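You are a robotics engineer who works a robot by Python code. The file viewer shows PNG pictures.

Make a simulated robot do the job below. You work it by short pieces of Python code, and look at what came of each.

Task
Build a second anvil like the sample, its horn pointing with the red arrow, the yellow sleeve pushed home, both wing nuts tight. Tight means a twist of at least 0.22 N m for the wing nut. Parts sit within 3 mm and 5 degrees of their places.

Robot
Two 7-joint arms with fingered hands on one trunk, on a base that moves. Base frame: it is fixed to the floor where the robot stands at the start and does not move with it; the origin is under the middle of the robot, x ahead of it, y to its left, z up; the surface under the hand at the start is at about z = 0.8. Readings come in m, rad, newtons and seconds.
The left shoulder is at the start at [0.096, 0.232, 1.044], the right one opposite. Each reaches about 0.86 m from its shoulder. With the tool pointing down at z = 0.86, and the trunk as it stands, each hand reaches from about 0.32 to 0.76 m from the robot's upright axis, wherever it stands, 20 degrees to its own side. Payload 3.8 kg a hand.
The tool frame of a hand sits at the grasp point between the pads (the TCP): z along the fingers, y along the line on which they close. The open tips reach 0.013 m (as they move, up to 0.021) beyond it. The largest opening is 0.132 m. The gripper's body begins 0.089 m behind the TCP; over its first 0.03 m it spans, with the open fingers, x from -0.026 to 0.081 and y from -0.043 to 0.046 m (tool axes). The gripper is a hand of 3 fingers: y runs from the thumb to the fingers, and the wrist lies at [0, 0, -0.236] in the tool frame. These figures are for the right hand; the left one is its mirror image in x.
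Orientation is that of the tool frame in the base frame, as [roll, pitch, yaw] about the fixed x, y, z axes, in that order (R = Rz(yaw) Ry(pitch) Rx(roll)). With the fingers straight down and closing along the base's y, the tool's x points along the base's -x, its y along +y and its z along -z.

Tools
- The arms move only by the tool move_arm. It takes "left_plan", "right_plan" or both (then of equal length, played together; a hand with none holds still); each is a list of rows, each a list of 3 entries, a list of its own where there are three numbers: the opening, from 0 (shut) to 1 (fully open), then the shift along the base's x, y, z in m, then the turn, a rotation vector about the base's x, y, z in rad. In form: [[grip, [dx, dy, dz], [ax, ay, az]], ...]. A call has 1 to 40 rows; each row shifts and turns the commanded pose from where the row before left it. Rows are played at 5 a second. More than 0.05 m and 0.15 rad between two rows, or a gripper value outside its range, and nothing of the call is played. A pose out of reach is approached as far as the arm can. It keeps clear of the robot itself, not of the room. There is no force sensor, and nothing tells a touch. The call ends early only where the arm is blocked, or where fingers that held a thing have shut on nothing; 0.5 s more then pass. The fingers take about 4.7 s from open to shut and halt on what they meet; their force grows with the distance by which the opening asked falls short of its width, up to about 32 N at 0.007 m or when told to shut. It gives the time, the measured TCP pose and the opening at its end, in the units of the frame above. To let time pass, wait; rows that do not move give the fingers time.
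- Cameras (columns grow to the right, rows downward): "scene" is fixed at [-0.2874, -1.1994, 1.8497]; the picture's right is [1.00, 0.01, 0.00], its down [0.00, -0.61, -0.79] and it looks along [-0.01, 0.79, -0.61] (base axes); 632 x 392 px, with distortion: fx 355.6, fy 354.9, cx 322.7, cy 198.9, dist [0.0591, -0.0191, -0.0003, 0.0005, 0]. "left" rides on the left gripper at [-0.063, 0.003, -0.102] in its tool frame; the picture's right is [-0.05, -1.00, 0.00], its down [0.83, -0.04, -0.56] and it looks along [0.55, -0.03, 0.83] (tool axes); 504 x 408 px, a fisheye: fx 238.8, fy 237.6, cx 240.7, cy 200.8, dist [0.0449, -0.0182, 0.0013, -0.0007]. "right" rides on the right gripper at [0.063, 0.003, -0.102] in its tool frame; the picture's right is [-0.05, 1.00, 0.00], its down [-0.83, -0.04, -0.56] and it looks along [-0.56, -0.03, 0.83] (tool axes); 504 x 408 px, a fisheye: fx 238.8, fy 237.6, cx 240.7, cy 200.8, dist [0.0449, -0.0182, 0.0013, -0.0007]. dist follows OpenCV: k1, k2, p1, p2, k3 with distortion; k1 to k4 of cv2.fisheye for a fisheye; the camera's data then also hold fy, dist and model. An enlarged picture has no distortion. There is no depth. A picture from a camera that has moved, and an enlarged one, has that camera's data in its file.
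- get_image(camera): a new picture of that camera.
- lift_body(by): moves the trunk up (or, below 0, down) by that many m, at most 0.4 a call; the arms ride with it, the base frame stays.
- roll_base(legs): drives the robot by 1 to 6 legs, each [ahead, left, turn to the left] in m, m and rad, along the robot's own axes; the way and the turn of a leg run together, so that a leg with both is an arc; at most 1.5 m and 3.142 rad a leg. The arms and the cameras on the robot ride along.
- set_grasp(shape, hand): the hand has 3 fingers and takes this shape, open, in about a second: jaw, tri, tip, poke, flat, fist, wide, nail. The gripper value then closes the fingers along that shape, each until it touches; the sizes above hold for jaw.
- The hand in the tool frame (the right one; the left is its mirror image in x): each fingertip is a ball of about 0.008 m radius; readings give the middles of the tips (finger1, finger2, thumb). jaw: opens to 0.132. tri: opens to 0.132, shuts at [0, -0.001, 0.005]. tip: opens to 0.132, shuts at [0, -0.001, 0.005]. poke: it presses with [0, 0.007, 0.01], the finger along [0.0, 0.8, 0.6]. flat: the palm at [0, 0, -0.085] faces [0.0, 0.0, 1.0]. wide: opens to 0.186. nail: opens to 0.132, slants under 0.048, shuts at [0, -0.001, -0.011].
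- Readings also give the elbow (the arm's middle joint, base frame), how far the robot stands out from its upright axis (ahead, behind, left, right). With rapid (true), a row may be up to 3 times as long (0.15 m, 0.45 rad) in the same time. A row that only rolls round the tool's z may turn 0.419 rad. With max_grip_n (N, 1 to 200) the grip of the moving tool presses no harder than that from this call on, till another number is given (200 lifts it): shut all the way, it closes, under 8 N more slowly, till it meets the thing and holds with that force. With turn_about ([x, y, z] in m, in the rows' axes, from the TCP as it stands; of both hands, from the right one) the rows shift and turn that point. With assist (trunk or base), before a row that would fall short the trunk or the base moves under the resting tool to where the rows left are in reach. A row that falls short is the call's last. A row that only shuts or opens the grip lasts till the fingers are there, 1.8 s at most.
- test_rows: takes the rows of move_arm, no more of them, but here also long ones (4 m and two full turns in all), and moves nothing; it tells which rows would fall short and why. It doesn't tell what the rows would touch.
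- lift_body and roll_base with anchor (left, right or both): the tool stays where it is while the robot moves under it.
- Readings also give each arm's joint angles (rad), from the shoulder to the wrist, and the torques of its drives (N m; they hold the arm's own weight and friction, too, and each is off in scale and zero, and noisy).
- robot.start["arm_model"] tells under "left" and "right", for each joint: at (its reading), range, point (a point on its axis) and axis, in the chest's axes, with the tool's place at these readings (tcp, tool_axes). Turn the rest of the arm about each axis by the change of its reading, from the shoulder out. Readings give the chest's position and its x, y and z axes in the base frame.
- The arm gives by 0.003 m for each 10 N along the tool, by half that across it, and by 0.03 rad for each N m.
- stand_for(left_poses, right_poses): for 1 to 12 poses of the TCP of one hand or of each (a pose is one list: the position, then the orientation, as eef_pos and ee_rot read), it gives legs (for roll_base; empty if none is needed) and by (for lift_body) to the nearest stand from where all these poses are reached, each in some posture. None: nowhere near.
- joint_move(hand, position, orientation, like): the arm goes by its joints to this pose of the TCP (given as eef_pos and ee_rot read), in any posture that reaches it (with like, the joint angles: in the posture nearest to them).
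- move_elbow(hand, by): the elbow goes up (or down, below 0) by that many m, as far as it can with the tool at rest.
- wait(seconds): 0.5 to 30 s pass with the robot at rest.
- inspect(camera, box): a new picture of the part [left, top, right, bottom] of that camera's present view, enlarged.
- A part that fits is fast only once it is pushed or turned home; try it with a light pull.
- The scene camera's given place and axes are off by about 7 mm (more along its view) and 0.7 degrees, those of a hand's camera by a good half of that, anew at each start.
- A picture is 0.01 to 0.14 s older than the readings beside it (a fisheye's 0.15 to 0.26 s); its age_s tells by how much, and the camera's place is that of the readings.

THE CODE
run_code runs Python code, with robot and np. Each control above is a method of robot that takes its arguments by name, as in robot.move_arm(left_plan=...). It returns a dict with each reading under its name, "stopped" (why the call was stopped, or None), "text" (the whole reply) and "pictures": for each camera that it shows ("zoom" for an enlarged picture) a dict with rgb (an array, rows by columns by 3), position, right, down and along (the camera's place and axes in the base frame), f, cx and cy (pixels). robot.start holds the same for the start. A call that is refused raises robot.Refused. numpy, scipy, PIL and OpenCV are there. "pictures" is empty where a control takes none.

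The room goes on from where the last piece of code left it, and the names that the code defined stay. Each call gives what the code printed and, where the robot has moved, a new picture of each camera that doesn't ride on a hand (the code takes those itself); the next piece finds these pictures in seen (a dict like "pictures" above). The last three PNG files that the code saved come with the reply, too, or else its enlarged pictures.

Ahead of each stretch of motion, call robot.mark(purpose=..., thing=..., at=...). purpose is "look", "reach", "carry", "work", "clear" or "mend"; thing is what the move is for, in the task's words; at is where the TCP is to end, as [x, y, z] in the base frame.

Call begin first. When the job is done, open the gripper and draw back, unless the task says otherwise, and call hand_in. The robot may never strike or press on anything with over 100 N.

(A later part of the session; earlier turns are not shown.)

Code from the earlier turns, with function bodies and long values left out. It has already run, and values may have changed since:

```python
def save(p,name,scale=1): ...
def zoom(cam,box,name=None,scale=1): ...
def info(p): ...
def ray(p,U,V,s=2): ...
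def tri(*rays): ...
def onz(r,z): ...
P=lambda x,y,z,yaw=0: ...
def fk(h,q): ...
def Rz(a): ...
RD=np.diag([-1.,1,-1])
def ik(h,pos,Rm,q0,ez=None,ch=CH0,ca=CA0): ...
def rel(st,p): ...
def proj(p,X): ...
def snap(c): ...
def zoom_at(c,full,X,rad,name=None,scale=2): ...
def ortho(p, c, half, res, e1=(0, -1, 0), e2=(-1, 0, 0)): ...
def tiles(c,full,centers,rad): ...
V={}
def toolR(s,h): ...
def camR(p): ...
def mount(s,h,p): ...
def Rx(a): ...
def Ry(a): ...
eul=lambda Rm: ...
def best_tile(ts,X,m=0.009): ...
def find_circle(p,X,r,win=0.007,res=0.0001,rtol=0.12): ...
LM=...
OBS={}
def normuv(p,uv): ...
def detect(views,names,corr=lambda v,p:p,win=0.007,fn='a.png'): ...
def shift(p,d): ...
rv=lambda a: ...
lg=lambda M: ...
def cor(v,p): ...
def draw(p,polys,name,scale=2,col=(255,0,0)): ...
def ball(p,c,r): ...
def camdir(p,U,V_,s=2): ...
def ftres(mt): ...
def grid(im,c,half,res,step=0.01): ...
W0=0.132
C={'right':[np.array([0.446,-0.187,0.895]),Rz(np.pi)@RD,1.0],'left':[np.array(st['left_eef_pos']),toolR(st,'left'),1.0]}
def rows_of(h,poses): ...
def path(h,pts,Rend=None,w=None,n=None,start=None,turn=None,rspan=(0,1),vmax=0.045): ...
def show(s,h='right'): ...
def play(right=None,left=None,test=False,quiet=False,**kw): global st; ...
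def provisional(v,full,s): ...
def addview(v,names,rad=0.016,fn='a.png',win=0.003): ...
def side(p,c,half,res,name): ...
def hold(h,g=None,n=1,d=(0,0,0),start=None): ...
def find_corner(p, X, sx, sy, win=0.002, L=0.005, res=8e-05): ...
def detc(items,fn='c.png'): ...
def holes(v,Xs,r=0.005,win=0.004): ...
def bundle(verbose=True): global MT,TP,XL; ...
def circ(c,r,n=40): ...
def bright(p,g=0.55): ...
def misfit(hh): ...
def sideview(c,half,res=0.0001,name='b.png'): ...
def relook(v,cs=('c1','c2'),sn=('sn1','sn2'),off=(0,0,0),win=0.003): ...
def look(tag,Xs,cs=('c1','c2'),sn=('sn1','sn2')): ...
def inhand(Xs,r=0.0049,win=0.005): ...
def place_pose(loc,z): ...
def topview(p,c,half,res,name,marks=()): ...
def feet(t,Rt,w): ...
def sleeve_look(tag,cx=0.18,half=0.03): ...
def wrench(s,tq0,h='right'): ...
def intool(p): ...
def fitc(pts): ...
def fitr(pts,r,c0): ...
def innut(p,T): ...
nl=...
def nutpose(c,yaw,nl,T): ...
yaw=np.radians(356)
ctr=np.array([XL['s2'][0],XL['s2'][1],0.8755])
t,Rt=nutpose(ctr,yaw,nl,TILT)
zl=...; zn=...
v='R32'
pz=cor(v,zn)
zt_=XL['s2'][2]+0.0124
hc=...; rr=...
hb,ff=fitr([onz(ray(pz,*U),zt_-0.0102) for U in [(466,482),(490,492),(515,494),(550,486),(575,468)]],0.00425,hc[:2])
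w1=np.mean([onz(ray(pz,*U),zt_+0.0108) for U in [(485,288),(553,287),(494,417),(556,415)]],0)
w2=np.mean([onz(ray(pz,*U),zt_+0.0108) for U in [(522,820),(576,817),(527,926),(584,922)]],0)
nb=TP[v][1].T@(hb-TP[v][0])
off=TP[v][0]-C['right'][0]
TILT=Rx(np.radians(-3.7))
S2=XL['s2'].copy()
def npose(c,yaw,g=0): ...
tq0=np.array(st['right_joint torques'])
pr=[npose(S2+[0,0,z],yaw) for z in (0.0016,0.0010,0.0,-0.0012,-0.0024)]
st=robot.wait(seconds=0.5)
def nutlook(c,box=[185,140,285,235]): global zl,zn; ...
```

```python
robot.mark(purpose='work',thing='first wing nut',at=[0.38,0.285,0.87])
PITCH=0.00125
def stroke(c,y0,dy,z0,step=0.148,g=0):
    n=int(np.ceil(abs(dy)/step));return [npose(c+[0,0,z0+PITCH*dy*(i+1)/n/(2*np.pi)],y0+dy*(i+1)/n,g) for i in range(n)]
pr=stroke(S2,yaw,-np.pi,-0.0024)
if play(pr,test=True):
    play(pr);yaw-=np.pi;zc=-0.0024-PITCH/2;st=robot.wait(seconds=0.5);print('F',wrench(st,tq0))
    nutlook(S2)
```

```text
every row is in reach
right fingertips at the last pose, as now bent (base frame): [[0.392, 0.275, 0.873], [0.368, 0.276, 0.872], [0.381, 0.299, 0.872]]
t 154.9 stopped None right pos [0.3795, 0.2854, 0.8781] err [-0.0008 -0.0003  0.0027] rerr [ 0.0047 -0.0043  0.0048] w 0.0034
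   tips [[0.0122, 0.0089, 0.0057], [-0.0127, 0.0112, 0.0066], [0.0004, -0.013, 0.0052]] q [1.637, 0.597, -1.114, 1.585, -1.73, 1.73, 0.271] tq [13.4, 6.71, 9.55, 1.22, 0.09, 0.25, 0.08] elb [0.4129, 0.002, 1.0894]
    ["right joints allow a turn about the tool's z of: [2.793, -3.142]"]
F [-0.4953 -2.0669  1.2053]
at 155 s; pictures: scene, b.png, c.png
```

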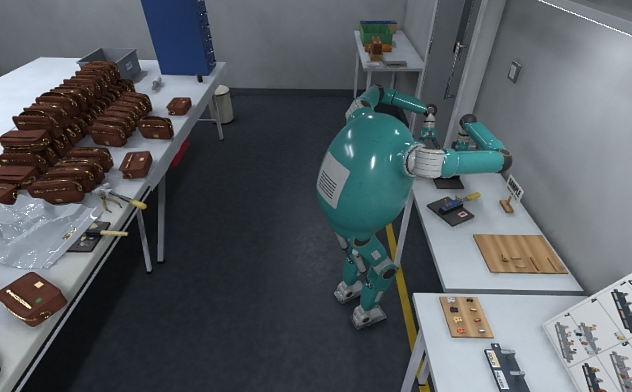

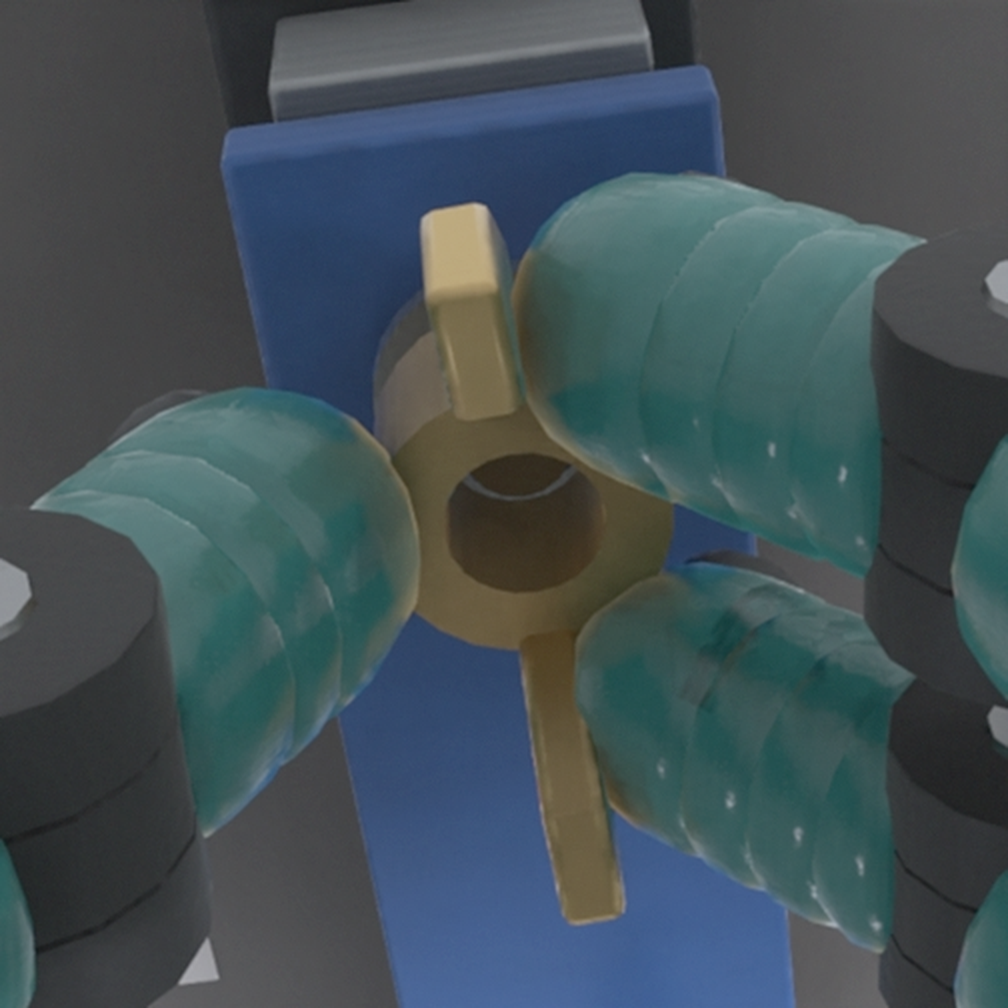

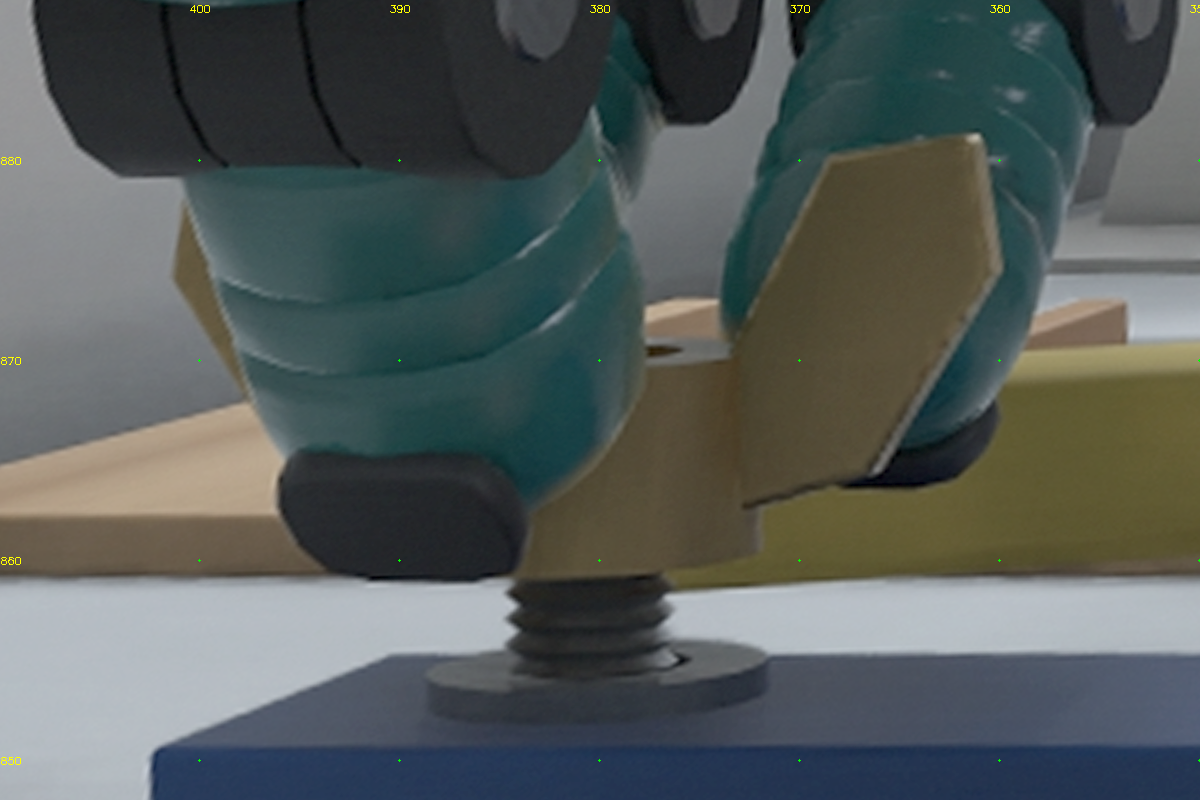

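```python
pr=stroke(S2,yaw,-2.6,zc)
if play(pr,test=True):
    play(pr,max_grip_n=7);yaw-=2.6;zc-=PITCH*2.6/2/np.pi;st=robot.wait(seconds=0.5);print('F',wrench(st,tq0))
    nutlook(S2)
```

```text
every row is in reach
right fingertips at the last pose, as now bent (base frame): [[0.366, 0.286, 0.872], [0.386, 0.299, 0.872], [0.386, 0.272, 0.871]]
t 159.4 stopped None right pos [0.3804, 0.2831, 0.8786] err [-0.0002  0.0004  0.0038] rerr [-0.0053 -0.0027 -0.0032] w 0.0041
   tips [[0.0121, 0.0091, 0.0053], [-0.0127, 0.0112, 0.0066], [-0.0004, -0.0119, 0.0036]] q [1.489, 0.616, -0.934, 1.679, -1.833, 1.754, 2.852] tq [13.64, 5.48, 10.03, 1.65, -0.4, -0.71, -0.02] elb [0.4109, -0.0222, 1.0494]
    ["right joints allow a turn about the tool's z of: [0.175, -5.76]"]
F [1.0801 2.0155 0.1454]
at 160 s; pictures: scene, b.png, c.png
```

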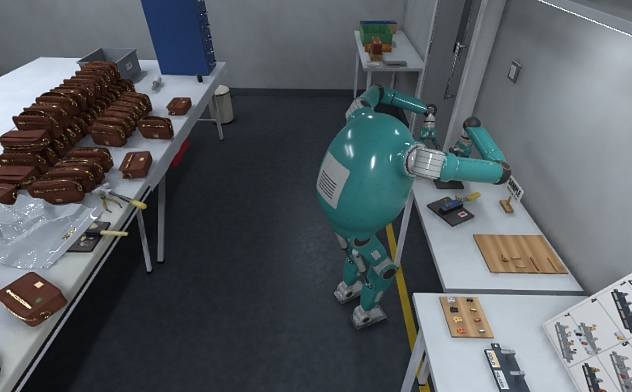

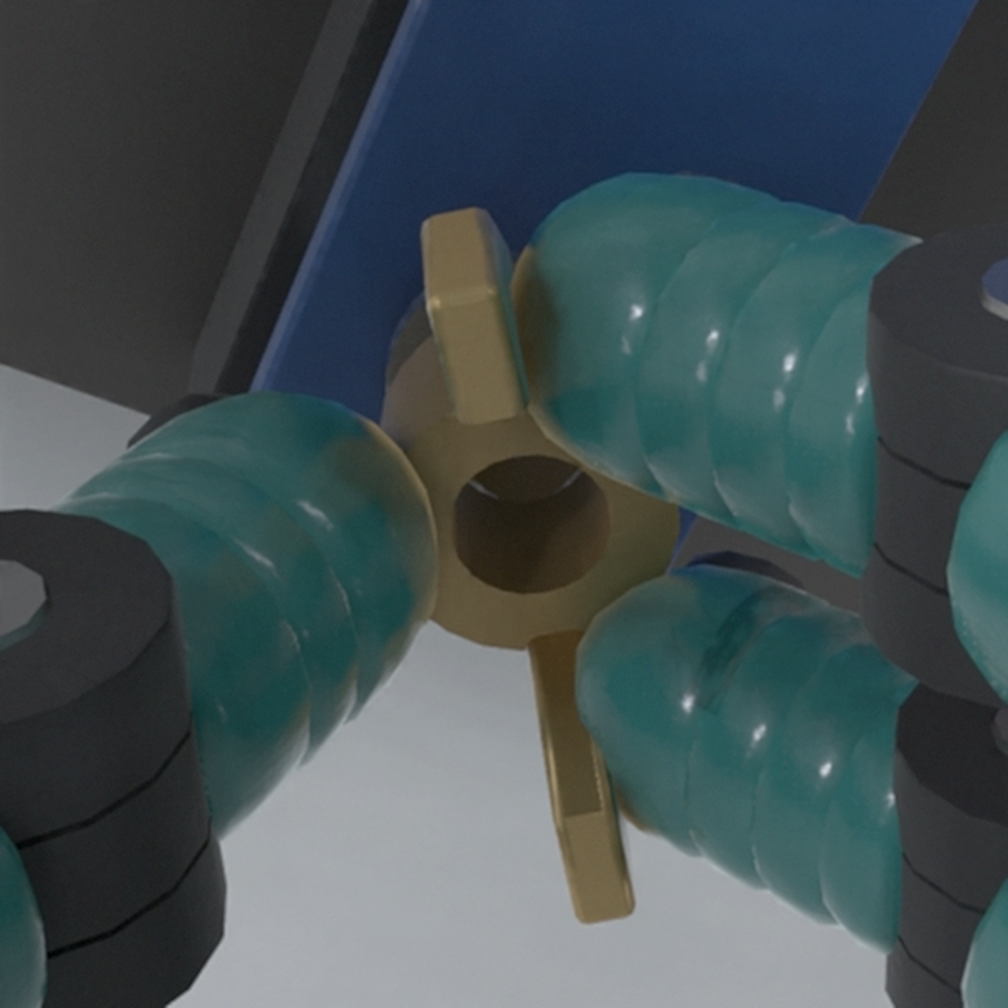

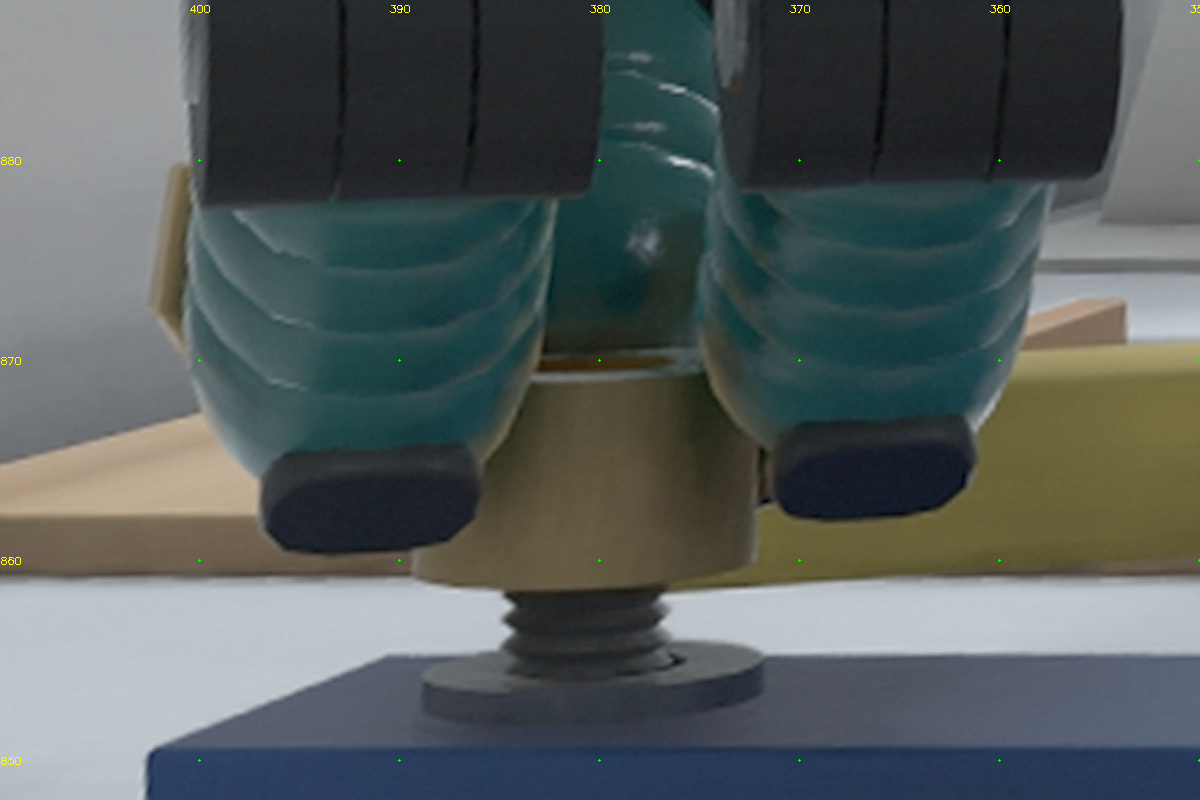

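```python
GS=0.036/W0;TH=np.array([0,-0.027,0.0035]);OFF=np.array([-0.0002,0.0005,0.0011])
def tpose(c,phi,zhub,yaw,rho=0.020):
    R_=Rz(yaw)@RD;return (np.array([c[0]+rho*np.cos(phi),c[1]+rho*np.sin(phi),zhub+0.0068])-R_@TH-OFF,R_,GS)
def orbit(c,phi0,dphi,zhub,yaw,step=2*np.pi/15):
    n=int(np.ceil(abs(dphi)/step));return [tpose(c,phi0+dphi*(i+1)/n,zhub+PITCH*dphi*(i+1)/n/2/np.pi,yaw) for i in range(n)]
zhub=0.8698;phi=yaw-np.pi/2
pr=hold('right',GS,1);e=tpose(S2,phi,zhub,yaw);pr+=path('right',[e[0]],e[1],n=2,start=pr[-1])
pr+=orbit(S2,phi,-2*np.pi-np.radians(50),zhub,yaw)
if play(pr,test=True):
    play(pr);phi-=2*np.pi+np.radians(50);zhub-=PITCH;st=robot.wait(seconds=0.5);print('F',wrench(st,tq0))
    nutlook(S2,[150,120,300,255])
```

```text
every row is in reach
right fingertips at the last pose, as now bent (base frame): [[0.346, 0.293, 0.873], [0.366, 0.306, 0.873], [0.366, 0.28, 0.875]]
t 165.6 stopped None right pos [0.3604, 0.2902, 0.8787] err [0.0003 0.0002 0.0011] rerr [-0.0005 -0.0003 -0.0002] w 0.0387
   tips [[0.0123, 0.0261, 0.006], [-0.012, 0.0258, 0.0051], [-0.0007, -0.0296, 0.0043]] q [1.531, 0.559, -0.972, 1.676, -1.838, 1.803, 2.92] tq [13.87, 3.56, 9.61, 1.73, 0.33, -0.65, -0.01] elb [0.404, 0.0037, 1.0556]
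    ["right joints allow a turn about the tool's z of: [0.175, -5.934]"]
F [-1.1466  2.6485  0.5586]
at 166 s; pictures: scene, b.png, c.png
```

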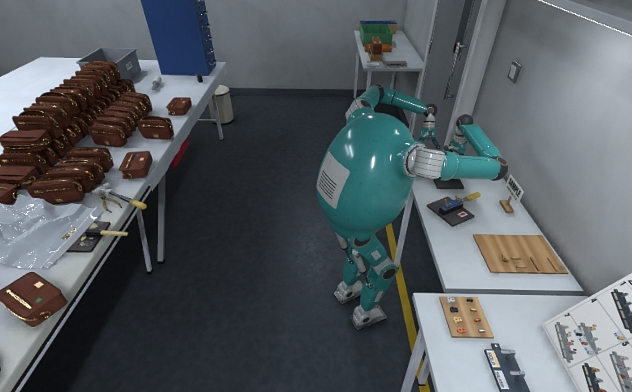

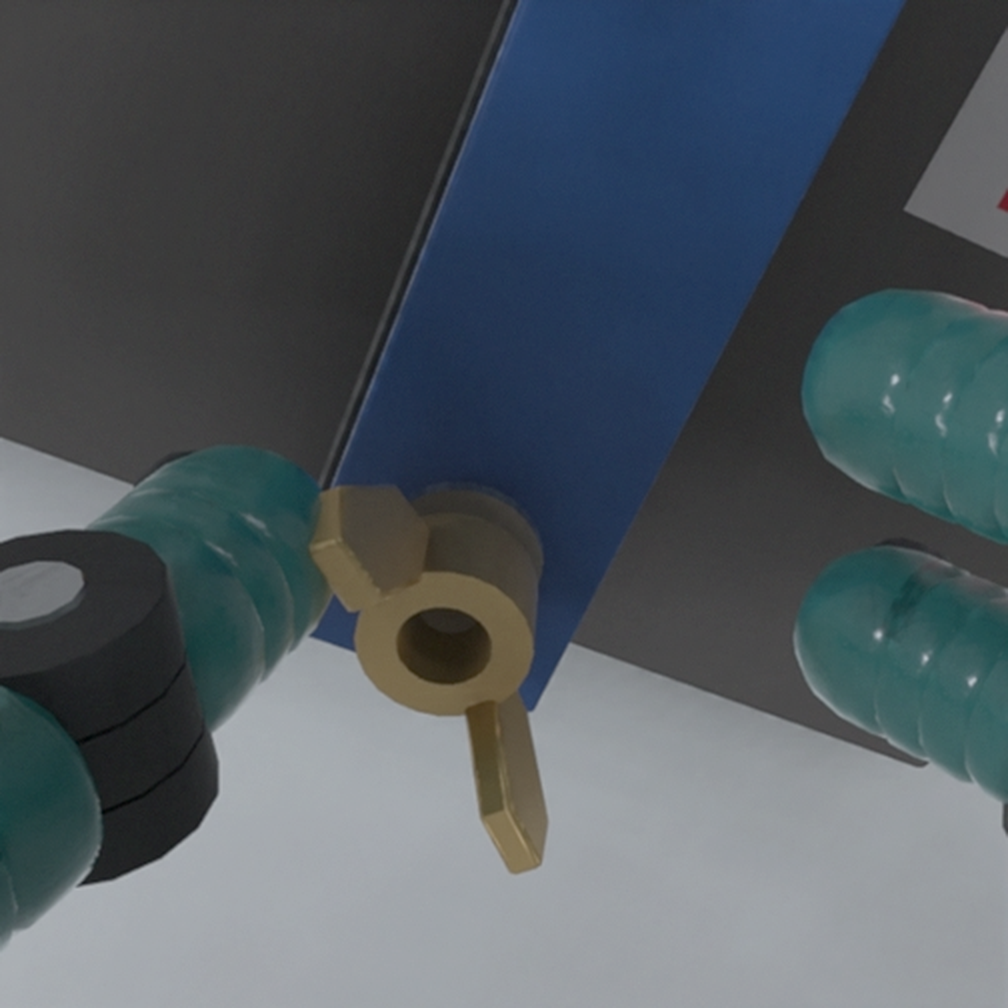

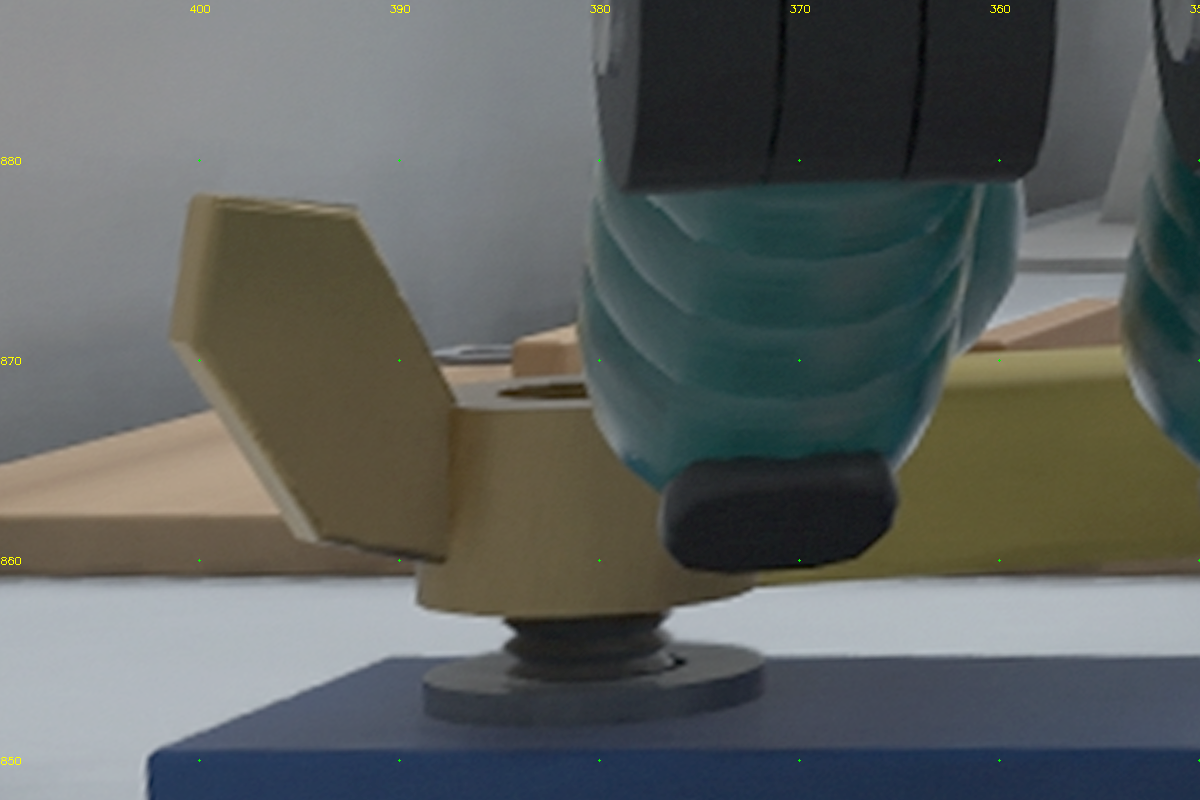

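```python
TH=np.array([-0.0003,-0.0287,0.0038])
pr=orbit(S2,phi,-2.4*2*np.pi,zhub,yaw)
if play(pr,test=True):
    play(pr);phi-=2.4*2*np.pi;zhub-=2.4*PITCH;st=robot.wait(seconds=0.5);print('F',wrench(st,tq0),np.degrees(phi)%360)
    nutlook(S2,[120,110,290,255])
```

```text
every row is in reach
right fingertips at the last pose, as now bent (base frame): [[0.34, 0.347, 0.871], [0.362, 0.358, 0.871], [0.375, 0.306, 0.871]]
t 173.9 stopped None right pos [0.3624, 0.3297, 0.877] err [0.0001 0.0004 0.0019] rerr [-0.0005 -0.0003 -0.0022] w 0.0341
   tips [[0.0123, 0.0261, 0.006], [-0.012, 0.0258, 0.0051], [-0.0001, -0.0222, 0.0029]] q [1.59, 0.456, -1.002, 1.504, -1.855, 1.772, 2.875] tq [14.01, 6.8, 8.72, 1.48, -0.48, -0.05, 0.0] elb [0.3911, 0.0371, 1.0612]
    ["right joints allow a turn about the tool's z of: [0.175, -5.76]"]
F [ 1.4939 -2.9609  0.048 ] 103.03097326598618
at 175 s; pictures: scene, b.png, c.png
```

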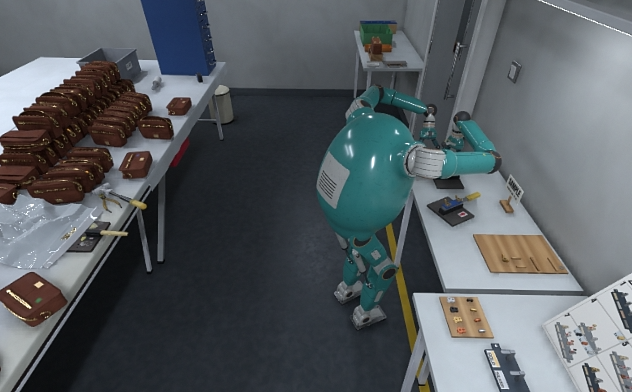

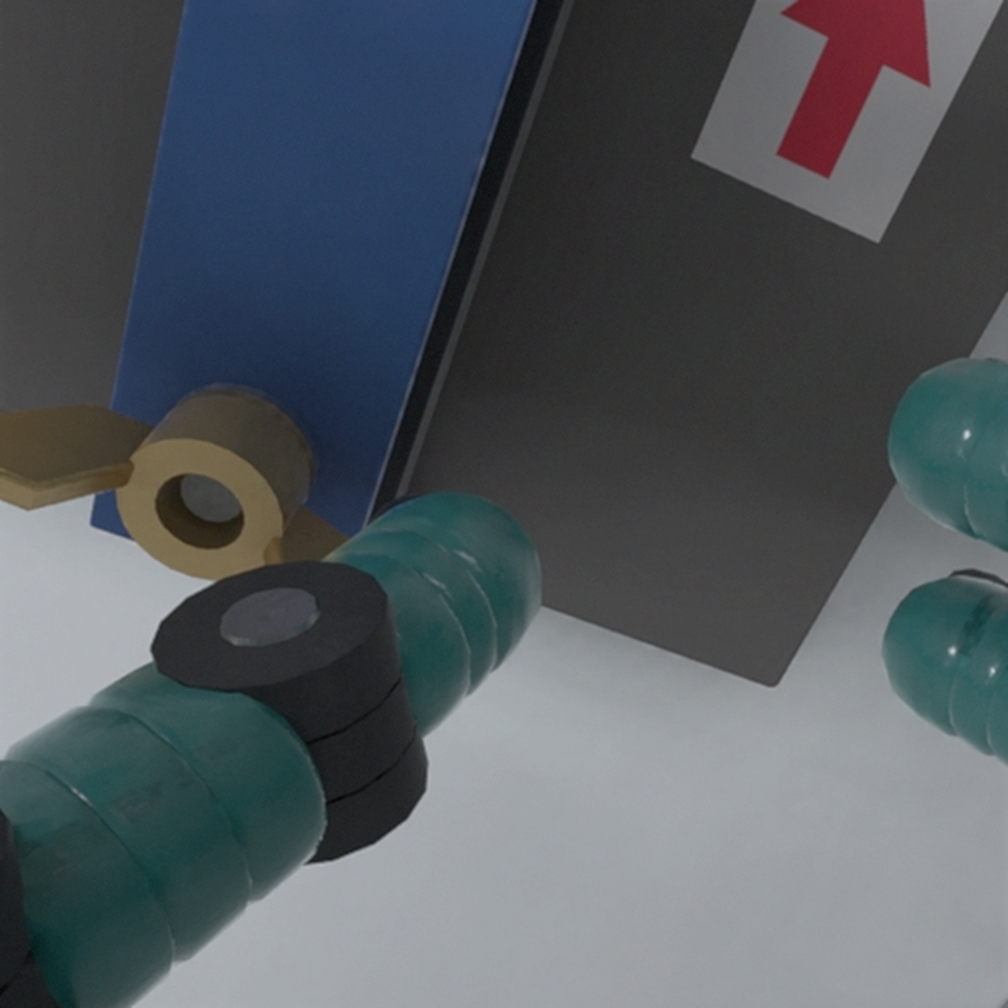

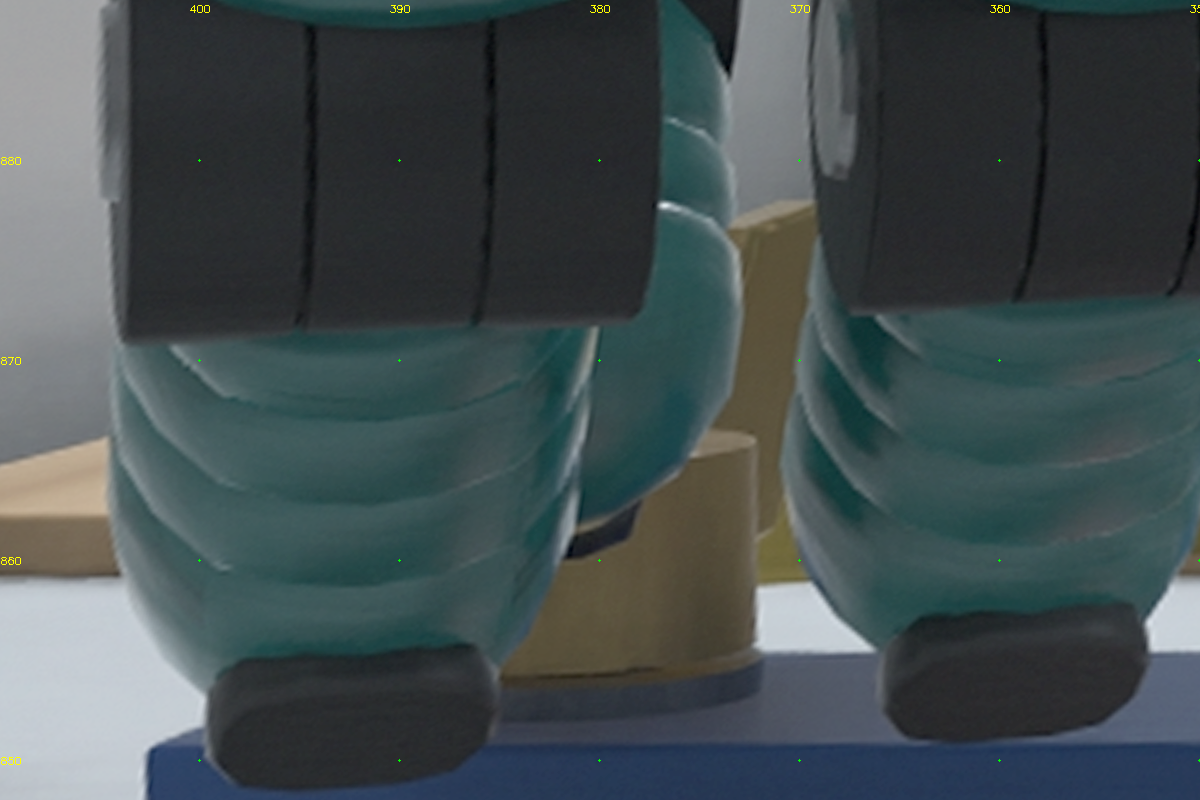

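```python
pr=orbit(S2,phi,-np.radians(189),zhub,yaw,step=0.36)
play(pr);phi-=np.radians(189);zhub-=0.47*PITCH;st=robot.wait(seconds=0.5);print('F',wrench(st,tq0),np.degrees(phi)%360,zhub)
nutlook(S2,[150,120,300,255])
def wingview(c,tag,name='a.png'):
    addview(tag,[]);z=cor(tag,zoom_at('right',cor(tag,V[tag][0]),(c[0],c[1],0.871),0.028));topview(bright(z,0.7),(c[0],c[1],zhub+0.0108),0.026,0.000065,name)
wingview(S2,'R33')
```

```text
t 177.3 stopped None right pos [0.3697, 0.2887, 0.8746] err [ 0.0015 -0.0012  0.0002] rerr [-0.0001 -0.0012 -0.0002] w 0.0377
   tips [[0.0123, 0.0261, 0.006], [-0.012, 0.0258, 0.0051], [-0.0005, -0.0293, 0.0046]] q [1.531, 0.569, -0.983, 1.655, -1.838, 1.784, 2.896] tq [13.54, 3.64, 8.94, 1.78, 0.67, 0.0, 0.01] elb [0.4034, -0.0044, 1.057]
    ["right joints allow a turn about the tool's z of: [0.175, -5.934]"]
F [-2.262   1.1713 -0.6659] 274.03097326598595 0.8649625000000001
at 178 s; pictures: scene, b.png, c.png, a.png
```

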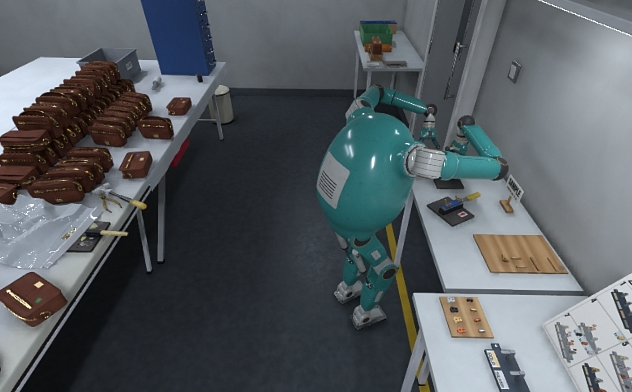

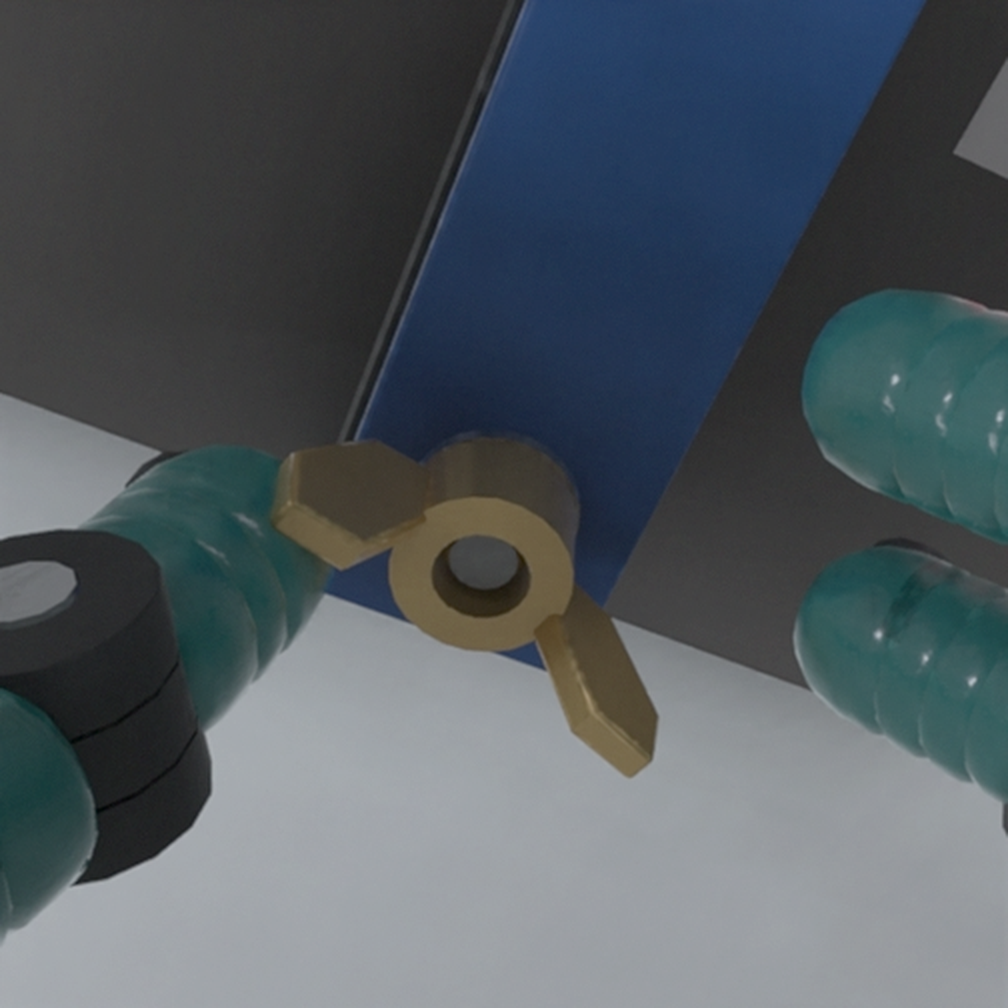

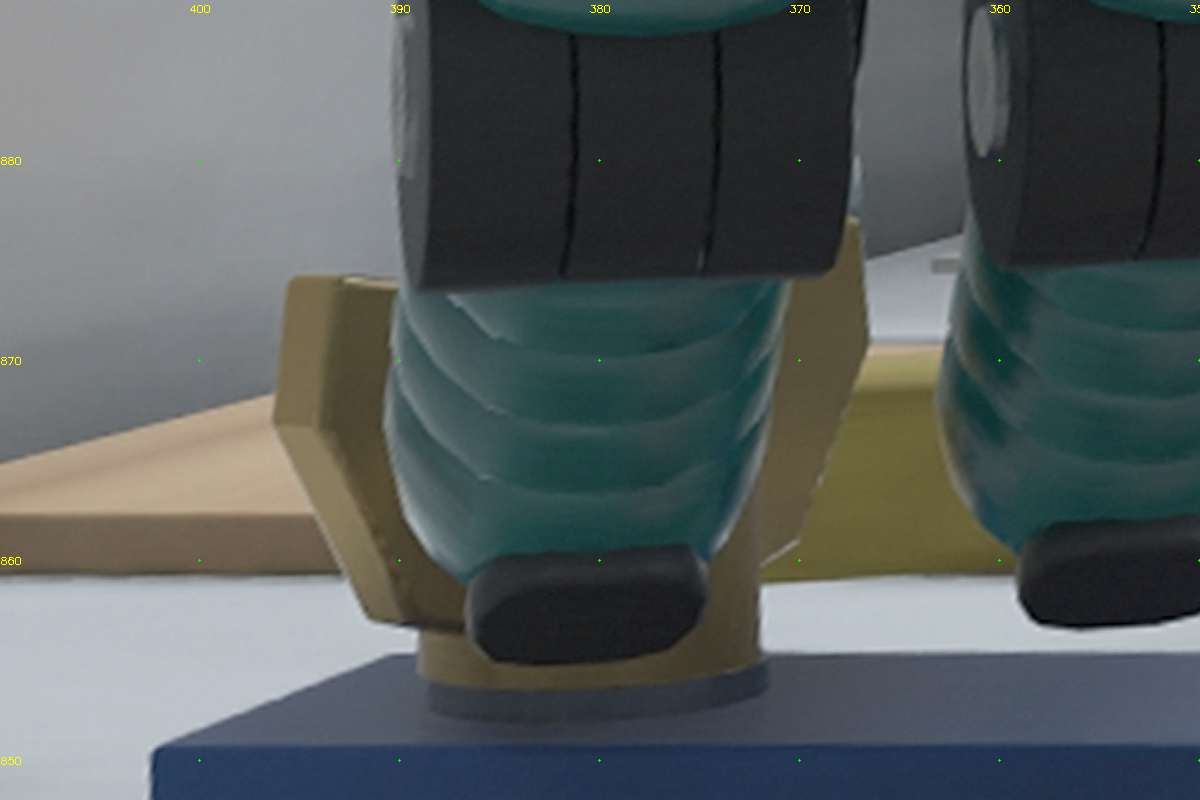

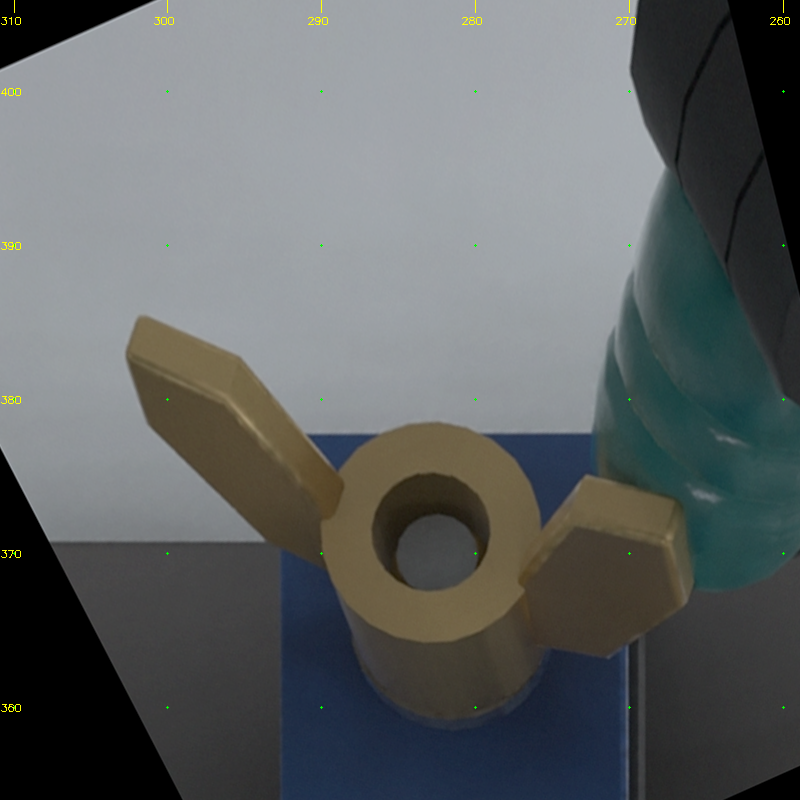

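```python
def gpose(c,yaw,z,g,yl=0.002):
    R_=Rz(yaw)@RD;return (np.array([c[0],c[1],z])-R_@[0,yl,0]-OFF,R_,g)
def roll(p,y0,y1,g,step=0.41):
    n=int(np.ceil(abs(y1-y0)/step));return [(p,Rz(y0+(y1-y0)*(i+1)/n)@RD,g) for i in range(n)]
y1=np.radians(251);GO=0.046/W0
e=gpose(S2,yaw,0.874,GO,0)
pr=[(a,b,GO) for a,b,c in path('right',[e[0]],n=3)];pr+=roll(e[0],yaw,y1,GO)
e=gpose(S2,y1,0.8685,0);pr+=path('right',[e[0]],w=0.02,n=5,start=pr[-1])
if play(pr,test=True):
    play(pr);yaw=y1;st=robot.wait(seconds=0.5);show(st);tq0=np.array(st['right_joint torques'])
    nutlook(S2)
```

```text
every row is in reach
right fingertips at the last pose, as now bent (base frame): [[0.407, 0.288, 0.863], [0.399, 0.266, 0.863], [0.352, 0.295, 0.863]]
t 183.1 stopped None right pos [0.3791, 0.2865, 0.868] err [0.0009 0.0015 0.0006] rerr [-0.0023  0.0025  0.0008] w 0.0208
   tips [[0.0122, 0.0168, 0.0045], [-0.0122, 0.0184, 0.0055], [0.0003, -0.0191, 0.0044]] q [1.669, 0.66, -1.204, 1.642, -1.691, 1.592, -1.011] tq [13.78, 6.35, 9.81, 0.99, 0.0, -0.07, 0.0] elb [0.4191, -0.0092, 1.0991]
    ["right joints allow a turn about the tool's z of: [4.014, -1.92]"]
t 183.6 stopped None right pos [0.3791, 0.2865, 0.868] err [0.0009 0.0015 0.0006] rerr [-0.0023  0.0025  0.0008] w 0.0216
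   tips [[0.0122, 0.0168, 0.0045], [-0.0122, 0.0184, 0.0055], [0.0003, -0.0191, 0.0044]] q [1.669, 0.66, -1.204, 1.642, -1.691, 1.592, -1.011] tq [13.79, 6.37, 9.67, 0.83, -0.02, -0.08, -0.01] elb [0.4191, -0.0092, 1.0991]
at 184 s; pictures: scene, b.png, c.png
```

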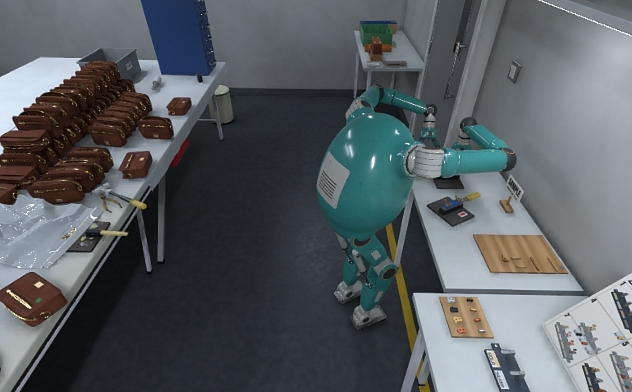

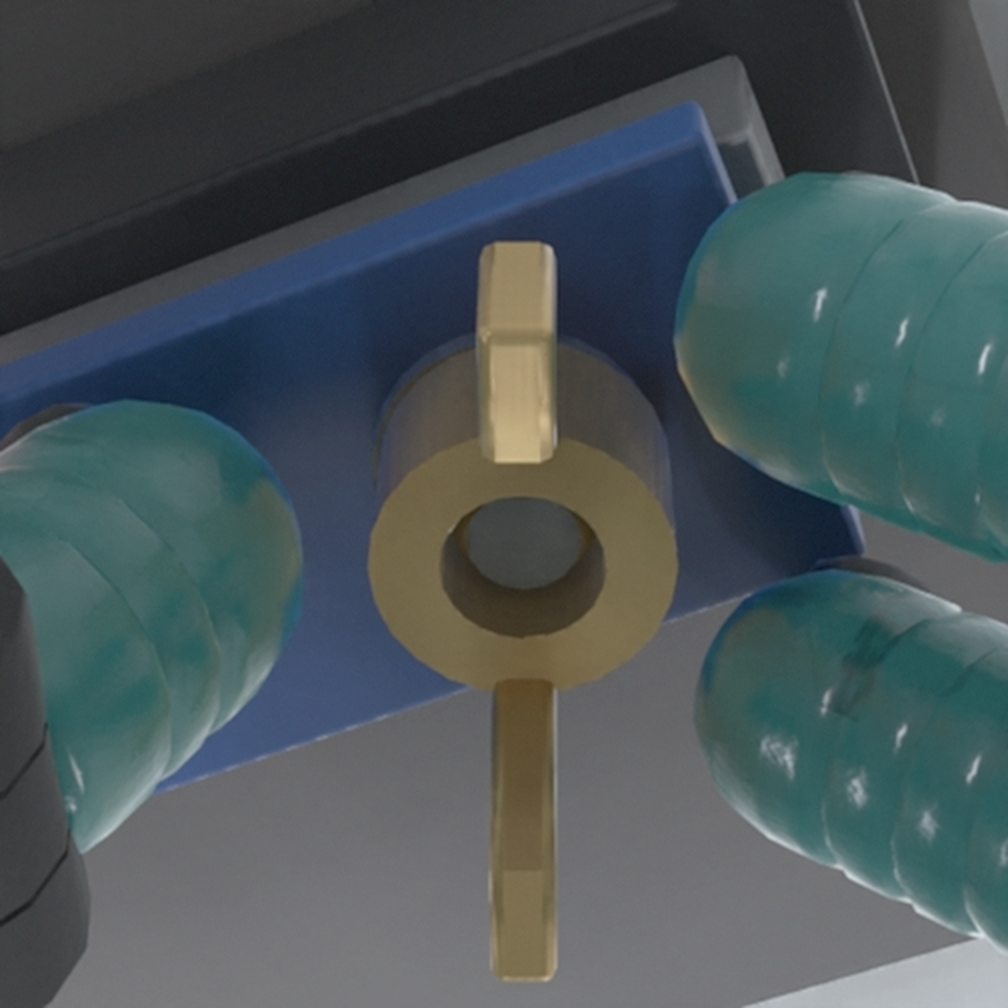

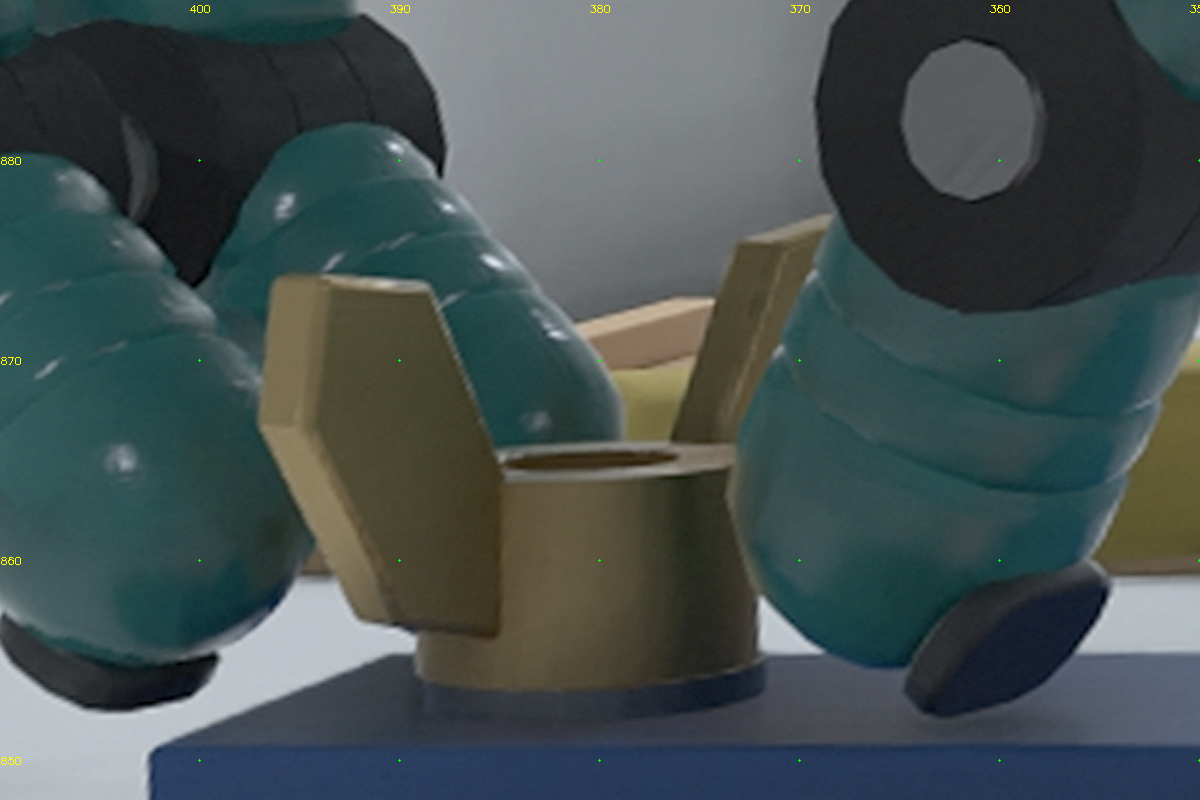

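```python
ZG=0.8693
pr=[gpose(S2,yaw,ZG,C['right'][2],0.0016)];pr+=hold('right',0,1,start=pr[-1])
play(pr,max_grip_n=32)
def wingangle():
    f=snap('right');z=intool(zoom('right',[175,135,295,245]));im=ortho(z,(0,0,-0.0062),0.024,0.0001,e1=(1,0,0),e2=(0,1,0));return z,im
def tighten(c,limit,maxturn,step=0.16):
    global yaw,st
    tot=0
    while tot<maxturn-1e-6:
        pr=[gpose(c,yaw-step*(i+1)/2,ZG,0,0.0016) for i in range(2)];play(pr,quiet=True);yaw-=step;tot+=step
        t7=st['right_joint torques'][6];print(round(np.degrees(yaw),1),'tq7',t7,'lag',round(lg(toolR(st,'right')@C['right'][1].T)[2],4),'w',st['right_width'],st['right_fingertips'],wrench(st,tq0))
        if abs(t7)>limit or st['stopped']: break
    ts=[]
    for i in range(2): st=robot.wait(seconds=0.5);ts.append(st['right_joint torques'][6])
    print('held',ts)
tighten(S2,0.25,0.96)
nutlook(S2)
```

```text
t 185.4 stopped None right pos [0.3763, 0.2852, 0.8703] err [-0.0023  0.0003  0.0021] rerr [ 0.0012  0.0066 -0.0002] w 0.0086
   tips [[0.0115, 0.0088, 0.0038], [-0.0128, 0.0108, 0.0035], [0.0001, -0.0097, 0.0029]] q [1.67, 0.66, -1.203, 1.642, -1.686, 1.593, -1.009] tq [13.59, 7.71, 9.47, 0.03, -0.74, 0.31, -0.09] elb [0.419, -0.0058, 1.1026]
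    ["right joints allow a turn about the tool's z of: [4.014, -1.92]"]
241.8 tq7 0.1 lag 0.0048 w 0.0074 [[0.0122, 0.0073, 0.0037], [-0.0121, 0.0107, 0.005], [-0.0001, -0.0041, 0.0001]] [-0.029  -1.6077 -4.6471]
232.7 tq7 -0.01 lag 0.0028 w 0.0074 [[0.0122, 0.0073, 0.0037], [-0.0121, 0.0107, 0.005], [-0.0005, -0.0053, -0.0002]] [ 0.2962 -3.4643 -4.2168]
223.5 tq7 0.09 lag 0.0048 w 0.0073 [[0.0122, 0.0073, 0.0037], [-0.0121, 0.0107, 0.005], [-0.0005, -0.0053, -0.0002]] [ 0.3163 -3.6586 -4.4617]
214.3 tq7 0.07 lag 0.0028 w 0.0071 [[0.0122, 0.0073, 0.0037], [-0.0121, 0.0107, 0.005], [-0.0005, -0.0053, -0.0002]] [ 2.7137 -3.4781 -4.1004]
205.2 tq7 0.07 lag 0.0058 w 0.0071 [[0.0122, 0.0073, 0.0037], [-0.0121, 0.0114, 0.0044], [-0.0005, -0.0053, -0.0002]] [ 0.597  -1.4716 -4.4313]
196.0 tq7 0.07 lag 0.0008 w 0.0071 [[0.0122, 0.0073, 0.0037], [-0.0121, 0.0114, 0.0044], [-0.0005, -0.0053, -0.0002]] [ 0.4753 -3.1206 -3.892 ]
held [0.03, 0.04]
at 191 s; pictures: scene, b.png, c.png
```

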